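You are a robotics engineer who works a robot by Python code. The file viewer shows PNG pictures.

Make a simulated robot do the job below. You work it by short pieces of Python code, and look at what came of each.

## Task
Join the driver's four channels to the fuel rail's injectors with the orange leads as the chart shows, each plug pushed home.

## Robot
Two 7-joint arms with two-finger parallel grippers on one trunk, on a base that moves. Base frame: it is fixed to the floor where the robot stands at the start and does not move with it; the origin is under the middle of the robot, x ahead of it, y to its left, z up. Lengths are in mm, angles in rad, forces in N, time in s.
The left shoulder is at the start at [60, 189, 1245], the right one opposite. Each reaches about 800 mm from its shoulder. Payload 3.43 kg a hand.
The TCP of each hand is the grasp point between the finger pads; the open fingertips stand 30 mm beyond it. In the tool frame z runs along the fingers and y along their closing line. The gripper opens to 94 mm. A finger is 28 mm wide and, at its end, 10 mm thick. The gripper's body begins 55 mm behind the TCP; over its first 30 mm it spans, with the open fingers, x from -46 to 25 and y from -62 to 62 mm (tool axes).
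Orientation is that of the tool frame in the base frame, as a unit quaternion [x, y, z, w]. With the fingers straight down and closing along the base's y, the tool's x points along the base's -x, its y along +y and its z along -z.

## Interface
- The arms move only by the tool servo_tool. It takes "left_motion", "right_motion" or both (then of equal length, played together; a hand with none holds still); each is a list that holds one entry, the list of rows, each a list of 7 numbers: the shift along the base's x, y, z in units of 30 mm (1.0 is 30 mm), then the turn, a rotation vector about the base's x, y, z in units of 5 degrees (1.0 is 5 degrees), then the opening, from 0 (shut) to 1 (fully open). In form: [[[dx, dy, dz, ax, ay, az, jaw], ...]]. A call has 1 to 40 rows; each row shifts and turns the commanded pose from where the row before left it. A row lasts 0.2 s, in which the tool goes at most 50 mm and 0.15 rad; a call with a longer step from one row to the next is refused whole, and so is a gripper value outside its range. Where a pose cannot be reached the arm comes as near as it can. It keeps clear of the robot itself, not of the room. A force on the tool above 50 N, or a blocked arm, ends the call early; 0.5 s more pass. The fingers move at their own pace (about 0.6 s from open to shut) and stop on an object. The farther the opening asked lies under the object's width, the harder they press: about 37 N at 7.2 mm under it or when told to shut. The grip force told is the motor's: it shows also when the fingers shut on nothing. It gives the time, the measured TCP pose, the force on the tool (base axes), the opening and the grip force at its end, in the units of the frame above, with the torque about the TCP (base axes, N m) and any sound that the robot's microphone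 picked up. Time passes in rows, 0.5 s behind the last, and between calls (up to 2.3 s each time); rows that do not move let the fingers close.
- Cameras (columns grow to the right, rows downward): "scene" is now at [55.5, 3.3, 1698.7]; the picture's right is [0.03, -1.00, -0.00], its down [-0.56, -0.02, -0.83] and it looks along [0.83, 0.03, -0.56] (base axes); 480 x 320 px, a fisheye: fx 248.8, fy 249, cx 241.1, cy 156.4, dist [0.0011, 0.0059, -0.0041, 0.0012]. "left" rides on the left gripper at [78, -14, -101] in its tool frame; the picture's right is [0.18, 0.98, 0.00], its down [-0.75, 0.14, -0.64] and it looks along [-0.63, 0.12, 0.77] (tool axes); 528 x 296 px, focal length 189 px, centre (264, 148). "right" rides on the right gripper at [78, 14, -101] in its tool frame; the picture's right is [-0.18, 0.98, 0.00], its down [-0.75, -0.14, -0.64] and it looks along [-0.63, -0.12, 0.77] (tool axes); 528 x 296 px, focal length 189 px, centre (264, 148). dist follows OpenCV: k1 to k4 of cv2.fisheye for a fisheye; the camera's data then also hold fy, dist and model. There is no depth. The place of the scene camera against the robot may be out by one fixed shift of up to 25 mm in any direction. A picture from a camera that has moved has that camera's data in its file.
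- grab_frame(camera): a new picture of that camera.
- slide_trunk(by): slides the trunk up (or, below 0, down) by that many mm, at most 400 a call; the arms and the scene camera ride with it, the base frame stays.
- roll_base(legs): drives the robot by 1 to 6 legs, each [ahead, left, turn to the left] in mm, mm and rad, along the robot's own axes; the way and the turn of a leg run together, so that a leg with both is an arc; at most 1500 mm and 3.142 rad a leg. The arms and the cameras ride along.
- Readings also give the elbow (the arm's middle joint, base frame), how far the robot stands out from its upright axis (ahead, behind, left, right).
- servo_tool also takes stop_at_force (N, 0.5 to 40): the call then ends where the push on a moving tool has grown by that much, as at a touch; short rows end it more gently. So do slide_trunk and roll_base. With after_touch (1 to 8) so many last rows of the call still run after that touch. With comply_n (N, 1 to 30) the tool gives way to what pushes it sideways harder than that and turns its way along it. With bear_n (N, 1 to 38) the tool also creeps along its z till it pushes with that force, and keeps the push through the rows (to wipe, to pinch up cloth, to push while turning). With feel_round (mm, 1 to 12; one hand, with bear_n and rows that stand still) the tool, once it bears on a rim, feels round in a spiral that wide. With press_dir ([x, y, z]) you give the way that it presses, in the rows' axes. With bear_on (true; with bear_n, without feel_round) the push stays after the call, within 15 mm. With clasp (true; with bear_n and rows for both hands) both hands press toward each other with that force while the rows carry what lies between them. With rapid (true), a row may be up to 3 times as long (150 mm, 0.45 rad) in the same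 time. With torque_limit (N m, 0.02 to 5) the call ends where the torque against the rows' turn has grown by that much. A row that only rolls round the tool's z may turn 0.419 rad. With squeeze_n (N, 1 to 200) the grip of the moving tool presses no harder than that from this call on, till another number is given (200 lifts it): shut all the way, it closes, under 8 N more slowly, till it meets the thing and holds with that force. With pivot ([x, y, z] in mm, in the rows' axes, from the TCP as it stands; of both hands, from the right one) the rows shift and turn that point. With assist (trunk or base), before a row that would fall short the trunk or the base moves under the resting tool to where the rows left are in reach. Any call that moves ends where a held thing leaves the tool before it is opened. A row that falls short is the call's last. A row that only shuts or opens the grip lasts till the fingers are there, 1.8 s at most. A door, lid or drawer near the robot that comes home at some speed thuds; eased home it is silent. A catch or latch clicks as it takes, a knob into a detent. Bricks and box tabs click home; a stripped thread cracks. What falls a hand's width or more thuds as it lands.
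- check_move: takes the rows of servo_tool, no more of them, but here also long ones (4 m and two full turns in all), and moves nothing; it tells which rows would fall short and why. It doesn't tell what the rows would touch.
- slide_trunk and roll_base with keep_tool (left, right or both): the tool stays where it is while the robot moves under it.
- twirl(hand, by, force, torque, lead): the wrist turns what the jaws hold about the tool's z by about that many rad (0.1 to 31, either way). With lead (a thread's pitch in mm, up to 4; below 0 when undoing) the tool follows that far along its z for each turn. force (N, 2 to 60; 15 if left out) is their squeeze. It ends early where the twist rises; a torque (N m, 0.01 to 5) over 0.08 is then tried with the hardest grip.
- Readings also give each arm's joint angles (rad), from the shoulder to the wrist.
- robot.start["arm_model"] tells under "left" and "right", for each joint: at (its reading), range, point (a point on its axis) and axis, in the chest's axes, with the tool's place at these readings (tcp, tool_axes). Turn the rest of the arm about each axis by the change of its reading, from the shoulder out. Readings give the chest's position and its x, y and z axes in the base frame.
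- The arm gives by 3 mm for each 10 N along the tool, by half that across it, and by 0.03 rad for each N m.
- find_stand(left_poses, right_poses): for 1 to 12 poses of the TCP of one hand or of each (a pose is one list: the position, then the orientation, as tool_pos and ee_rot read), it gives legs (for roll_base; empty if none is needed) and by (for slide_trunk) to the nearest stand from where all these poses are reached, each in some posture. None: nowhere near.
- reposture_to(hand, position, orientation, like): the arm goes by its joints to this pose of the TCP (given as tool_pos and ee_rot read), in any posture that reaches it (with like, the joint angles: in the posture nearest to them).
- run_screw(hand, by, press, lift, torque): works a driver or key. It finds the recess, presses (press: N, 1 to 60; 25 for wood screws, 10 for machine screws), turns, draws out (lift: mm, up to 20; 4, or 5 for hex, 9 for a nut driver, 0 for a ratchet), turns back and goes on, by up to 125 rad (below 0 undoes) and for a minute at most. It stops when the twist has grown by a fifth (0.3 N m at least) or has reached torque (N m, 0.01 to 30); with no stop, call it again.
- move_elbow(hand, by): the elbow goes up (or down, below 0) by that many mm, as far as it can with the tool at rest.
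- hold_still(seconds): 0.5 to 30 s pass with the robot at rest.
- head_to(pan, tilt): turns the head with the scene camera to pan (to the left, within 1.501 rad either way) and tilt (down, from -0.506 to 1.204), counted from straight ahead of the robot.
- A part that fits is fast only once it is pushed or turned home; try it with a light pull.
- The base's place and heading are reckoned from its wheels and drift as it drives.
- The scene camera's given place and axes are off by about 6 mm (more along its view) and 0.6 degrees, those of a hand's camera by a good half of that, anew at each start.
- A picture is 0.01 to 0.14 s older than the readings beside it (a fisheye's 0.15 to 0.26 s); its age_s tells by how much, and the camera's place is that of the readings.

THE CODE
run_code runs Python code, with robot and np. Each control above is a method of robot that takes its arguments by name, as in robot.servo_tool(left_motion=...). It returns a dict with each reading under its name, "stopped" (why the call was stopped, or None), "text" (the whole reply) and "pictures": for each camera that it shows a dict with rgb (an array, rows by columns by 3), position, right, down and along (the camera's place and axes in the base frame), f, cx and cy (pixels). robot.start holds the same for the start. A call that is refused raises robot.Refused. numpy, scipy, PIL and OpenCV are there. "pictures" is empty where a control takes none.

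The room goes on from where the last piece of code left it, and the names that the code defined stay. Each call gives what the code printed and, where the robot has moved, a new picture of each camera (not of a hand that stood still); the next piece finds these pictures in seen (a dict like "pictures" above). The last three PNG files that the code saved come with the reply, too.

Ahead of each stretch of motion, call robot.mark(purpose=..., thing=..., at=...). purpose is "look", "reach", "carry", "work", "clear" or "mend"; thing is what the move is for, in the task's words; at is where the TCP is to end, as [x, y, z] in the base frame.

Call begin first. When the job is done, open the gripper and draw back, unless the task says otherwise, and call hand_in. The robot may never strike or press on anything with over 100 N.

Request:
begin()

```text
The code runs in /workdir/runs/start0.
t: 0.0
left_tool_pos: [360.0, 382.4, 1118.4]
left_ee_rot: [0.0, 1.0, 0.0, -0.001]
left_contact_force: [-0.8, -0.5, -0.3]
left_wrist_torque: [0.06, -0.01, 0.01]
left_grip_width: 94.1
left_finger_force: 0.0
left_joint angles: [0.576, 0.29, 0.278, 1.892, 0.0, 0.682, -0.576]
left_elbow: [196.3, 275.4, 1512.1]
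right_tool_pos: [276.7, -474.0, 1119.2]
right_ee_rot: [-0.001, 1.0, 0.0, -0.001]
right_contact_force: [-0.7, -0.6, -0.7]
right_wrist_torque: [-0.01, -0.05, -0.03]
right_grip_width: 93.9
right_finger_force: 0.1
right_joint angles: [0.925, 0.283, 0.283, 1.888, 0.0, 0.688, -0.925]
right_elbow: [157.5, -317.9, 1512.9]
trunk travel left (down, up): [-817.0, 173.0]
robot x, y, heading: [3.0, 0.4, -0.001]
stands out: [416.0, 230.0, 445.0, 536.0]
chest position: [1.6, -1.3, 1243.4]
chest axes: [[1.0, 0.0, -0.001], [0.0, 1.0, 0.0002], [0.001, -0.0002, 1.0]]
head pan, tilt: [0.031, 0.599]
at 0 s; pictures: scene, right, left
```

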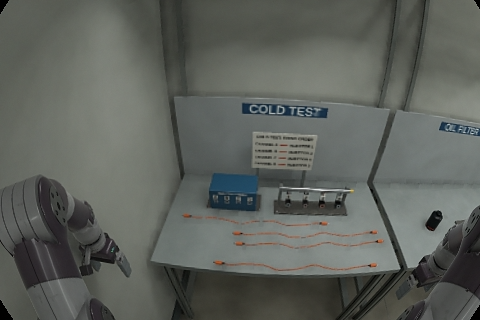

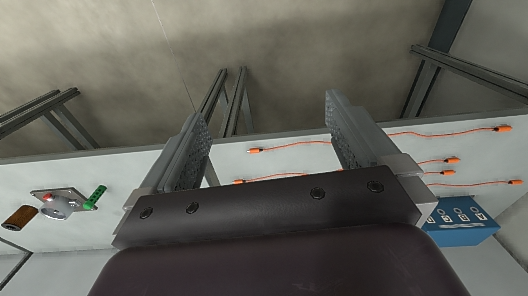

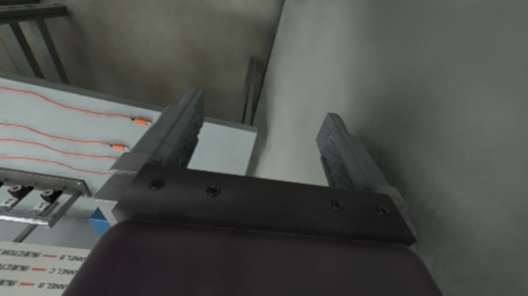

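```python
from PIL import Image
import cv2, json
S=robot.start
print(S.keys())
for k,p in S['pictures'].items():
    print(k,{a:(b if a!='rgb' else b.shape) for a,b in p.items()})
print(S['arm_model'])
def save(img,name,box=None,s=3):
    a=img if box is None else img[box[1]:box[3],box[0]:box[2]]
    Image.fromarray(a).resize((int(a.shape[1]*s),int(a.shape[0]*s)),Image.BICUBIC).save(name)
save(S['pictures']['scene']['rgb'],'a.png',(140,90,420,290),5)
save(S['pictures']['right']['rgb'],'b.png',None,3)
save(S['pictures']['left']['rgb'],'c.png',None,3)
```

```text
dict_keys(['stopped', 'text', 't', 'left_tool_pos', 'left_ee_rot', 'left_contact_force', 'left_wrist_torque', 'left_grip_width', 'left_finger_force', 'left_joint angles', 'left_elbow', 'right_tool_pos', 'right_ee_rot', 'right_contact_force', 'right_wrist_torque', 'right_grip_width', 'right_finger_force', 'right_joint angles', 'right_elbow', 'trunk travel left (down, up)', 'robot x, y, heading', 'stands out', 'chest position', 'chest axes', 'head pan, tilt', 'pictures', 'arm_model'])
scene {'position': array([  55.5,    3.3, 1698.7]), 'right': array([ 3.220e-02, -9.995e-01, -3.000e-04]), 'down': array([-0.5635, -0.0179, -0.8259]), 'along': array([ 0.8255,  0.0268, -0.5638]), 'f': 248.8, 'cx': 241.1, 'cy': 156.4, 'fy': 249.0, 'dist': array([ 0.0011,  0.0059, -0.0041,  0.0012]), 'model': 'fisheye', 'age_s': 0.244, 'rgb': (320, 480, 3)}
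right {'position': array([ 198.4, -459.5, 1221.8]), 'right': array([1.848e-01, 9.827e-01, 9.000e-04]), 'down': array([ 0.7536, -0.1424,  0.6417]), 'along': array([ 0.6307, -0.1179, -0.767 ]), 'f': 189.4, 'cx': 264.0, 'cy': 148.0, 'age_s': 0.026, 'rgb': (296, 528, 3)}
left {'position': array([ 283. ,  368.6, 1219.6]), 'right': array([-1.829e-01,  9.831e-01,  6.000e-04]), 'down': array([0.7544, 0.14  , 0.6413]), 'along': array([ 0.6304,  0.1177, -0.7673]), 'f': 189.4, 'cx': 264.0, 'cy': 148.0, 'age_s': 0.024, 'rgb': (296, 528, 3)}
{'left': {'at': [0.57544, 0.28955, 0.27803, 1.89229, -0.00017, 0.6819, -0.57544], 'range': [[-2.25147, 2.25147], [-0.31416, 2.70526], [-0.45379, 1.65806], [0.03491, 2.56563], [-2.86234, 2.86234], [-2.00713, 0.95993], [-3.00197, 3.00197]], 'point': [[58.9, 189.1, -99.6], [58.8, 189.1, 0.4], [96.7, 213.8, 152.6], [192.7, 276.2, 267.9], [261.1, 320.6, 222.6], [358.5, 383.6, 79.9], [358.6, 383.6, 9.9]], 'axis': [[-0.001, 0.0002, 1.0], [-0.5443, 0.8389, -0.0007], [-0.5443, 0.8389, -0.0007], [-0.5443, 0.8389, -0.0007], [-0.5295, -0.3429, 0.7759], [-0.5442, 0.839, -0.0007], [-0.0009, 0.0002, 1.0]], 'slides': [False, False, False, False, False, False, False], 'tcp': [358.7, 383.6, -125.1], 'tool_axes': [[-1.0, 0.0, -0.0009], [0.0, 1.0, -0.0002], [0.0009, -0.0002, -1.0]]}, 'right': {'at': [0.9245, 0.28344, 0.28257, 1.88792, -0.00017, 0.68749, -0.92468], 'range': [[-2.25147, 2.25147], [-0.31416, 2.70526], [-0.45379, 1.65806], [0.03491, 2.56563], [-2.86234, 2.86234], [-2.00713, 0.95993], [-3.00197, 3.00197]], 'point': [[58.9, -188.5, -99.5], [58.8, -188.5, 0.5], [85.4, -223.9, 153.0], [154.2, -315.3, 268.4], [203.5, -380.5, 223.6], [273.9, -473.7, 81.6], [274.0, -473.8, 11.6]], 'axis': [[0.001, -0.0002, -1.0], [0.7983, 0.6022, 0.0006], [0.7983, 0.6022, 0.0006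], [0.7983, 0.6022, 0.0006], [0.383, -0.5069, -0.7723], [0.7983, 0.6023, 0.0005], [0.001, -0.0004, -1.0]], 'slides': [False, False, False, False, False, False, False], 'tcp': [274.1, -473.8, -123.4], 'tool_axes': [[-1.0, -0.0002, -0.001], [-0.0002, 1.0, -0.0004], [0.001, -0.0004, -1.0]]}}
at 0 s; pictures: a.png, b.png, c.png
```

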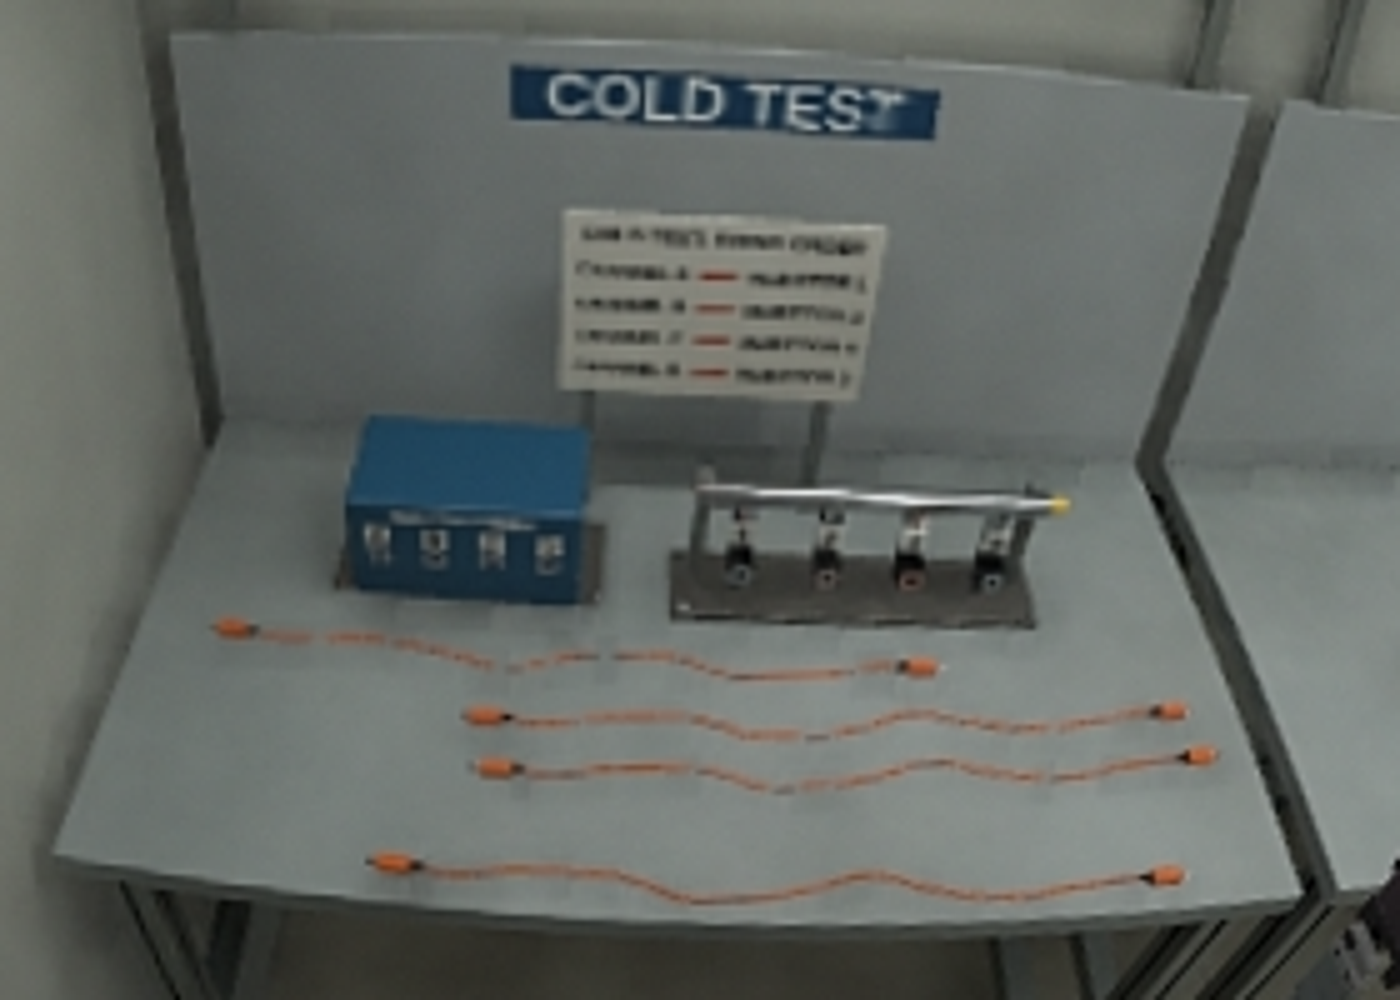

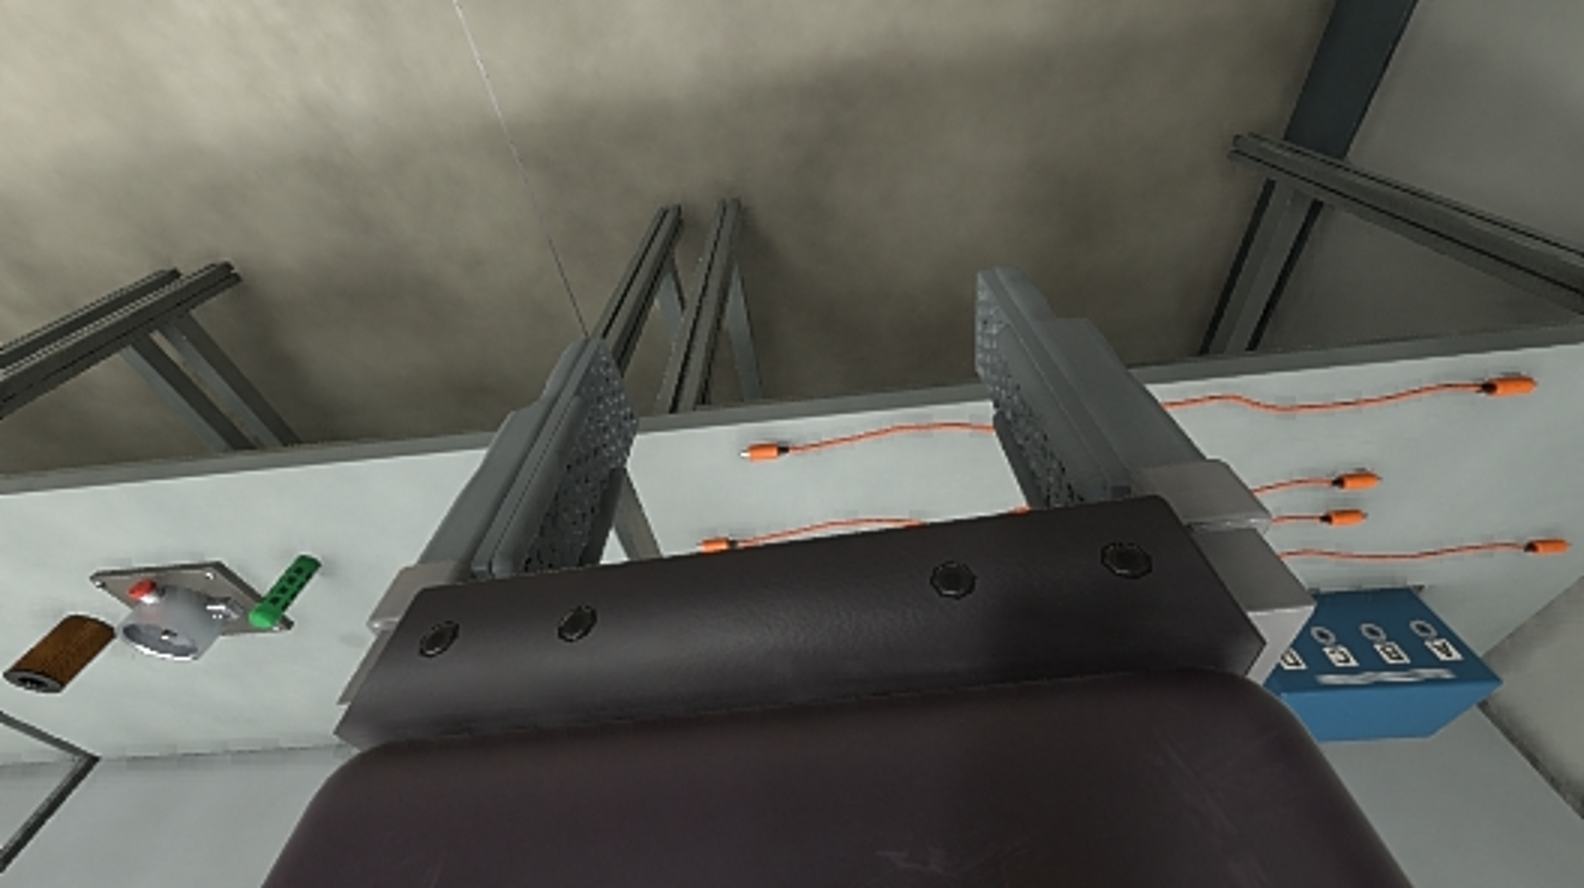

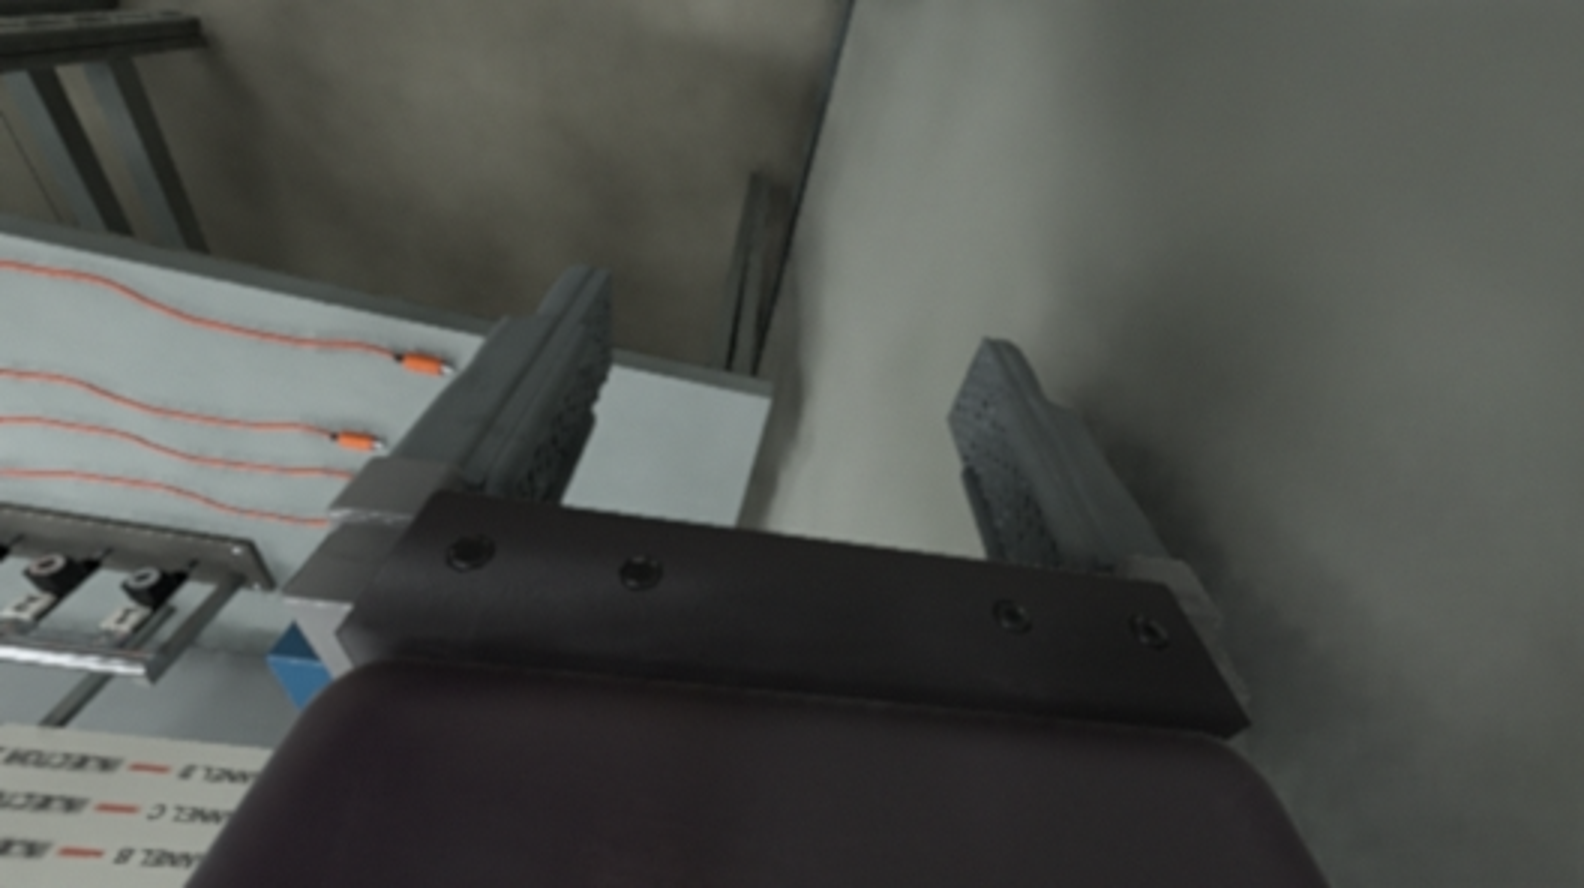

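```python
from scipy.spatial.transform import Rotation as Rot
from scipy.optimize import least_squares
np.set_printoptions(precision=2,suppress=True,linewidth=160)
def ray(p,u,v):
    if p.get('model')=='fisheye':
        x=(u-p['cx'])/p['f']; y=(v-p['cy'])/p['fy']; td=np.hypot(x,y); t=td; k=p['dist']
        for _ in range(20): t=td/(1+k[0]*t**2+k[1]*t**4+k[2]*t**6+k[3]*t**8)
        d=np.array([x/max(td,1e-9)*np.sin(t),y/max(td,1e-9)*np.sin(t),np.cos(t)])
    else:
        d=np.array([(u-p['cx'])/p['f'],(v-p['cy'])/p['f'],1.]); d/=np.linalg.norm(d)
    w=d[0]*np.array(p['right'])+d[1]*np.array(p['down'])+d[2]*np.array(p['along'])
    return np.array(p['position'],float),w/np.linalg.norm(w)
def proj(p,P):
    q=np.array(P,float)-p['position']; x,y,z=q@p['right'],q@p['down'],q@p['along']
    if p.get('model')=='fisheye':
        r=np.hypot(x,y); t=np.arctan2(r,z); k=p['dist']; td=t*(1+k[0]*t**2+k[1]*t**4+k[2]*t**6+k[3]*t**8)
        return np.stack([p['cx']+p['f']*td*x/r,p['cy']+p['fy']*td*y/r],-1)
    return np.stack([p['cx']+p['f']*x/z,p['cy']+p['f']*y/z],-1)
def tri(obs):
    A=np.zeros((3,3));b=np.zeros(3)
    for p,u,v in obs:
        o,d=ray(p,u,v);M=np.eye(3)-np.outer(d,d);A+=M;b+=M@o
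    P=np.linalg.solve(A,b)
    return P,[np.round(proj(p,P)-[u,v],1) for p,u,v in obs]
def onz(p,u,v,z):
    o,d=ray(p,u,v);return o+d*(z-o[2])/d[2]
def onx(p,u,v,x):
    o,d=ray(p,u,v);return o+d*(x-o[0])/d[0]
P0=S['pictures']
sc=lambda u,v:(P0['scene'],140+(u+.5)/5-.5,90+(v+.5)/5-.5)
rr=lambda u,v:(P0['right'],(u+.5)/3-.5,(v+.5)/3-.5)
ll=lambda u,v:(P0['left'],(u+.5)/3-.5,(v+.5)/3-.5)
print('near L',tri([sc(394,863),rr(1513,385),ll(422,363)]))
print('near L hands',tri([rr(1513,385),ll(422,363)]))
print('near R',tri([sc(1167,876),rr(763,452)]))
print('2 L',tri([sc(495,768),rr(1359,481),ll(356,441)]))
print('2 R',tri([sc(1201,755),rr(715,545)]))
print('3 L',tri([sc(486,716),rr(1348,517)]))
print('4 L',tri([sc(234,628),rr(1552,546)]))
print('A',tri([sc(379,560),rr(1423,628)]))
print('B',tri([sc(435,562),rr(1373,632)]))
print('C',tri([sc(492,565),rr(1324,635)]))
print('inj1',tri([sc(739,575),ll(143,579)]))
print('inj2',tri([sc(825,578),ll(46,567)]))
print('corner',tri([sc(55,853),ll(770,398)]))
print('box top corner',tri([sc(347,505),rr(1500,682)]))
```

```text
near L (array([590.37, 110.46, 808.33]), [array([0.6, 0.6]), array([0.8, 0.5]), array([1. , 0.4])])
near L hands (array([589.14, 108.25, 807.81]), [array([-0. ,  0.2]), array([ 0. , -0.2])])
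near R (array([ 562.64, -559.22,  786.08]), [array([-0.2,  0.4]), array([-0.2,  0.7])])
2 L (array([692.78,  30.63, 807.68]), [array([1. , 0.5]), array([1.1, 0.3]), array([1.3, 0.5])])
2 R (array([ 699.42, -648.5 ,  778.49]), [array([-0.1,  0.1]), array([-0.1,  0.2])])
3 L (array([756.19,  46.04, 801.97]), [array([-0.1,  0.3]), array([-0.1,  0.3])])
4 L (array([852.87, 296.67, 800.55]), [array([-0. ,  0.1]), array([-0.1,  0.1])])
A (array([910.52, 154.55, 849.92]), [array([ 0.2, -0.5]), array([ 0.2, -0.8])])
B (array([908.52, 100.12, 850.76]), [array([ 0.2, -0.4]), array([ 0.1, -0.6])])
C (array([904.62,  45.3 , 851.62]), [array([ 0.1, -0.2]), array([ 0.1, -0.3])])
inj1 (array([ 870.25, -188.54,  868.71]), [array([0.3, 1. ]), array([0.4, 1.5])])
inj2 (array([ 864.5 , -270.44,  869.77]), [array([0.3, 1. ]), array([0.4, 1.6])])
corner (array([573.16, 402.12, 806.67]), [array([0. , 0.1]), array([0. , 0.2])])
box top corner (array([916.02, 181.31, 915.51]), [array([ 0.2, -0.4]), array([ 0.2, -0.7])])
at 0 s; pictures: none, as the robot has not moved
```

```python
for nm,o in [('l',ll(770,398)),('l',ll(615,366)),('l',ll(480,338)),('l',ll(0,232)),('r',rr(1584,342)),('r',rr(1150,385)),('r',rr(640,433)),('r',rr(0,493))]:
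    print(nm,onz(*o,800))
print('wall floor',onz(*ll(850,10),0),onz(*ll(765,360),0))
print('legs',onz(*ll(755,175),0),onz(*rr(1235,147),0),onz(*rr(730,202),0),onz(*rr(670,208),0))
def avg(cam,n=8):
    ps=[]
    for i in range(n):
        r=robot.grab_frame(camera=cam); ps.append(r['pictures'][cam])
    p=dict(ps[-1]); p['rgb']=np.mean([q['rgb'].astype(float) for q in ps],0).round().astype(np.uint8)
    return p,r
p,r=avg('scene',4)
print(r['text'])
save(p['rgb'],'a.png',(245,125,325,175),14)
save(p['rgb'],'b.png',(200,165,365,225),9)
```

```text
l [577.3  402.52 800.  ]
l [568.47 265.87 800.  ]
l [561.23 155.96 800.  ]
l [ 533.82 -175.1   800.  ]
r [557.69 150.65 800.  ]
r [ 535.78 -199.32  800.  ]
r [ 503.64 -664.52  800.  ]
r [  456.22 -1346.42   800.  ]
wall floor [316.44 474.39   0.  ] [1026.91  436.85    0.  ]
legs [606.25 352.02   0.  ] [618.52 339.51   0.  ] [ 536.15 -654.18    0.  ] [ 524.69 -779.73    0.  ]
taken
at 0 s; pictures: a.png, b.png
```

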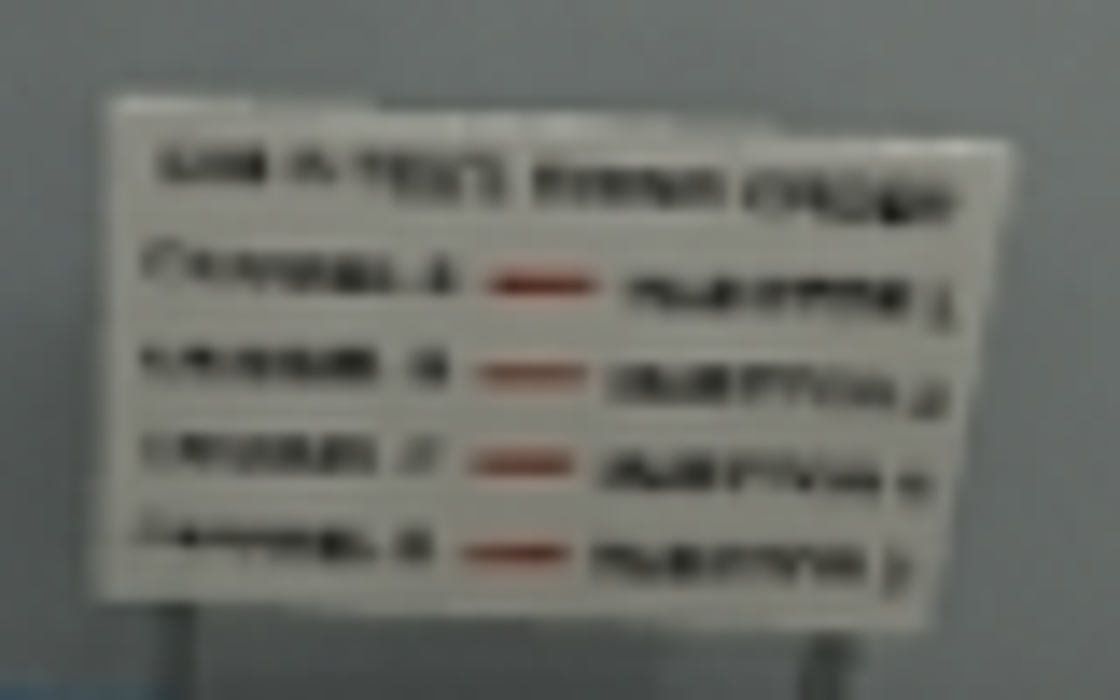

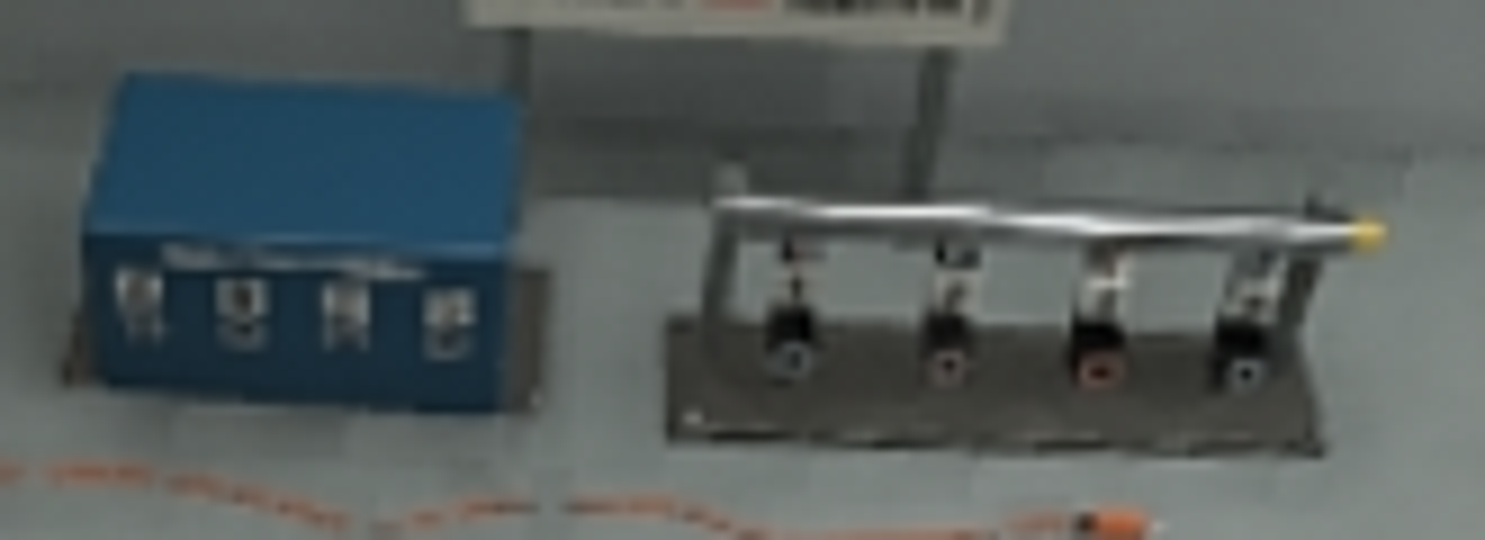

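```python
def RH(yaw,tilt):
    yaw=np.radians(yaw);t=np.radians(tilt);p=np.array([np.cos(yaw),np.sin(yaw),0]);Z=np.array([0,0,1.])
    z=p*np.sin(t)-Z*np.cos(t);x=-(p*np.cos(t)+Z*np.sin(t));y=np.cross(z,x)
    return Rot.from_matrix(np.c_[x,y,z])
pose=lambda P,R:list(map(float,P))+list(map(float,R.as_quat()))
Lp=[pose([590,100,830],RH(86,15)),pose([853,290,830],RH(86,15)),pose([890,155,872],RH(-4,15)),pose([880,-10,872],RH(-4,15))]
Rp=[pose([545,-530,830],RH(-94,30)),pose([680,-620,830],RH(-94,30)),pose([800,-350,830],RH(-94,30)),pose([860,-188,900],RH(-4,0)),pose([845,-430,900],RH(-4,0))]
print(robot.find_stand(left_poses=Lp,right_poses=Rp))
AM=S['arm_model']
def fk(h,q):
    m=AM[h];R=np.eye(3);t=np.zeros(3);pts=[]
    for i in range(7):
        a=np.array(m['axis'][i]);a=a/np.linalg.norm(a);p=np.array(m['point'][i])
        pts.append(R@p+t)
        Ri=Rot.from_rotvec(a*(q[i]-m['at'][i])).as_matrix()
        t=t+R@(p-Ri@p);R=R@Ri
    return R@np.array(m['tcp'])+t,R@np.array(m['tool_axes']).T,np.array(pts)
def ik(h,P,R,chest,hd,q0=None):
    C=Rot.from_rotvec([0,0,hd]);Pc=C.inv().apply(np.array(P)-chest);Rc=(C.inv()*R)
    q0=np.array(AM[h]['at'] if q0 is None else q0);rg=np.array(AM[h]['range'])
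    def f(q):
        p,r,_=fk(h,q);return np.r_[p-Pc,300*(Rot.from_matrix(r)*Rc.inv()).as_rotvec(),1.0*(q-q0)]
    s=least_squares(f,q0,bounds=(rg[:,0],rg[:,1]));return s.x,np.linalg.norm(s.fun[:6]),C.apply(fk(h,s.x)[2][3])+chest
for cz in (1243,1120):
  print(cz)
  for h,L in(('left',Lp),('right',Rp)):
    for p in L: print(h,p[:3],ik(h,p[:3],Rot.from_quat(p[3:]),np.array([240,-160,cz]),-0.063))
```

```text
{'stopped': None, 'text': 'legs: [[375.0, -75.0, 0.0]]\nby: 0.0', 'legs': [[375.0, -75.0, 0.0]], 'by': 0.0, 'pictures': {}}
1243
left [590.0, 100.0, 830.0] (array([ 0.14,  0.9 ,  0.72,  1.67,  0.96, -0.32,  0.48]), np.float64(0.010447360450535986), array([ 591.01,   47.54, 1300.69]))
left [853.0, 290.0, 830.0] (array([ 0.44,  1.93, -0.21,  0.34, -0.29,  0.95,  1.27]), np.float64(20.284402602774556), array([ 590.1 ,  135.55, 1129.95]))
left [890.0, 155.0, 872.0] (array([ 0.31,  1.52,  0.01,  0.78,  0.14,  0.59, -0.43]), np.float64(0.023305599641413825), array([ 619.55,  103.51, 1225.03]))
left [880.0, -10.0, 872.0] (array([ 0.  ,  1.37,  0.11,  0.96,  0.01,  0.44, -0.01]), np.float64(0.014470879097778293), array([ 626.88,    5.87, 1254.83]))
right [545.0, -530.0, 830.0] (array([ 0.22,  0.97,  0.73,  1.61,  1.12, -0.58,  0.29]), np.float64(0.012817640418871188), array([ 559.89, -430.01, 1280.  ]))
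right [680.0, -620.0, 830.0] (array([ 0.33,  1.37,  0.12,  1.34,  1.81, -0.51, -0.65]), np.float64(0.02883735137091844), array([ 579.17, -473.08, 1253.84]))
right [800.0, -350.0, 830.0] (array([-0.26,  1.74, -0.09,  0.69,  2.55, -1.04, -0.93]), np.float64(0.06668476007367745), array([ 593.09, -290.61, 1170.91]))
right [860.0, -188.0, 900.0] (array([-0.34,  1.65, -0.22,  0.7 ,  0.  ,  0.96,  0.35]), np.float64(23.329400643326583), array([ 594.89, -263.82, 1219.26]))
right [845.0, -430.0, 900.0] (array([ 0.08,  1.6 , -0.2 ,  0.78,  0.  ,  0.96, -0.07]), np.float64(0.779694435637453), array([ 604.77, -396.41, 1231.28]))
1120
left [590.0, 100.0, 830.0] (array([ 0.14,  0.67,  0.35,  2.16,  1.29, -0.27,  0.13]), np.float64(0.0158254628937775), array([ 561.22,   45.13, 1299.56]))
left [853.0, 290.0, 830.0] (array([ 0.44,  1.54, -0.21,  0.75, -0.29,  0.96,  1.28]), np.float64(3.758365603959318), array([ 609.35,  142.87, 1128.7 ]))
left [890.0, 155.0, 872.0] (array([ 0.31,  1.16,  0.06,  1.  ,  0.13,  0.68, -0.41]), np.float64(0.013504126114086705), array([ 607.77,  100.53, 1205.76]))
left [880.0, -10.0, 872.0] (array([ 0.  ,  1.04,  0.13,  1.15,  0.  ,  0.55, -0.01]), np.float64(0.010223639884085376), array([ 606.8 ,    7.09, 1230.27]))
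right [545.0, -530.0, 830.0] (array([ 0.22,  0.61,  0.57,  2.  ,  1.3 , -0.53,  0.07]), np.float64(0.012370682066310557), array([ 528.  , -420.89, 1278.97]))
right [680.0, -620.0, 830.0] (array([ 0.33,  1.01,  0.12,  1.59,  1.98, -0.54, -0.83]), np.float64(0.02734583471797895), array([ 557.26, -464.  , 1241.1 ]))
right [800.0, -350.0, 830.0] (array([-0.26,  1.29,  0.01,  1.06,  2.54, -1.03, -0.92]), np.float64(0.03265991678946562), array([ 595.48, -290.1 , 1174.06]))
right [860.0, -188.0, 900.0] (array([-0.34,  1.3 , -0.22,  1.01,  0.  ,  0.96,  0.35]), np.float64(31.221172312287134), array([ 584.65, -266.71, 1205.9 ]))
right [845.0, -430.0, 900.0] (array([ 0.08,  1.25, -0.21,  1.11,  0.  ,  0.96, -0.07]), np.float64(11.941020555982856), array([ 588.83, -394.17, 1221.66]))
at 0 s; pictures: scene
```

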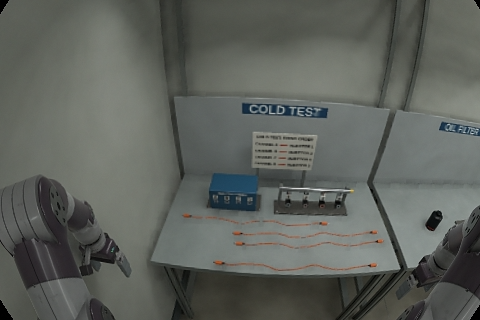

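```python
robot.mark(purpose="reach",thing="orange leads on the bench",at=[680,219,1118])
r=robot.roll_base(legs=[[301,-131,-0.063]])
print(r['text'])
```

```text
t: 2.7
left_tool_pos: [687.3, 225.1, 1118.9]
left_ee_rot: [0.03, 1.0, 0.002, -0.002]
left_contact_force: [0.1, -0.5, -0.4]
left_wrist_torque: [-0.01, 0.02, 0.0]
left_grip_width: 94.1
left_finger_force: 0.0
left_joint angles: [0.574, 0.29, 0.278, 1.892, -0.002, 0.682, -0.574]
left_elbow: [513.1, 128.2, 1512.6]
right_tool_pos: [550.7, -626.2, 1118.7]
right_ee_rot: [0.03, 1.0, 0.0, -0.001]
right_contact_force: [0.2, -0.6, -0.2]
right_wrist_torque: [0.01, -0.06, -0.04]
right_grip_width: 93.9
right_finger_force: 0.0
right_joint angles: [0.923, 0.284, 0.283, 1.887, -0.002, 0.689, -0.923]
right_elbow: [439.2, -461.1, 1510.9]
trunk travel left (down, up): [-817.0, 173.0]
robot x, y, heading: [303.6, -134.4, -0.053]
stands out: [417.0, 255.0, 444.0, 537.0]
chest position: [303.4, -136.8, 1243.5]
chest axes: [[0.9981, -0.0609, -0.0019], [0.0609, 0.9981, 0.0006], [0.0019, -0.0007, 1.0]]
head pan, tilt: [0.031, 0.599]
at 3 s; pictures: scene, right, left
```

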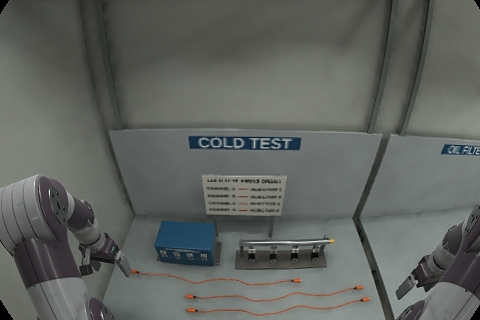

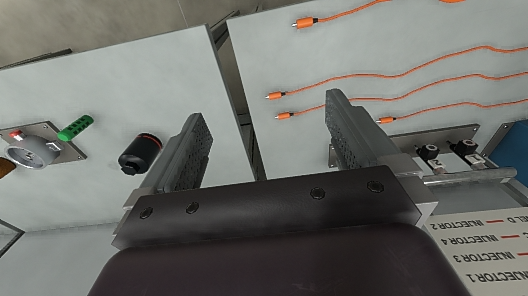

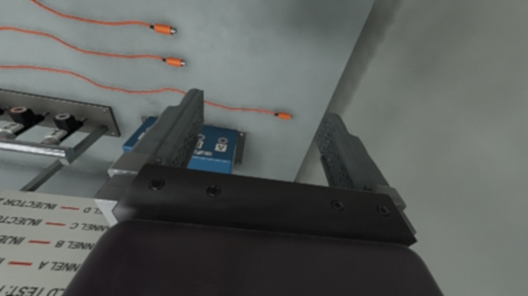

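```python
P1={c:avg(c,5)[0] for c in('scene','left','right')}
save(P1['scene']['rgb'],'a.png',(120,165,380,320),6)
save(P1['right']['rgb'],'b.png',(250,0,528,296),5)
save(P1['left']['rgb'],'c.png',(0,0,310,296),5)
```

```text
at 3 s; pictures: a.png, b.png, c.png
```

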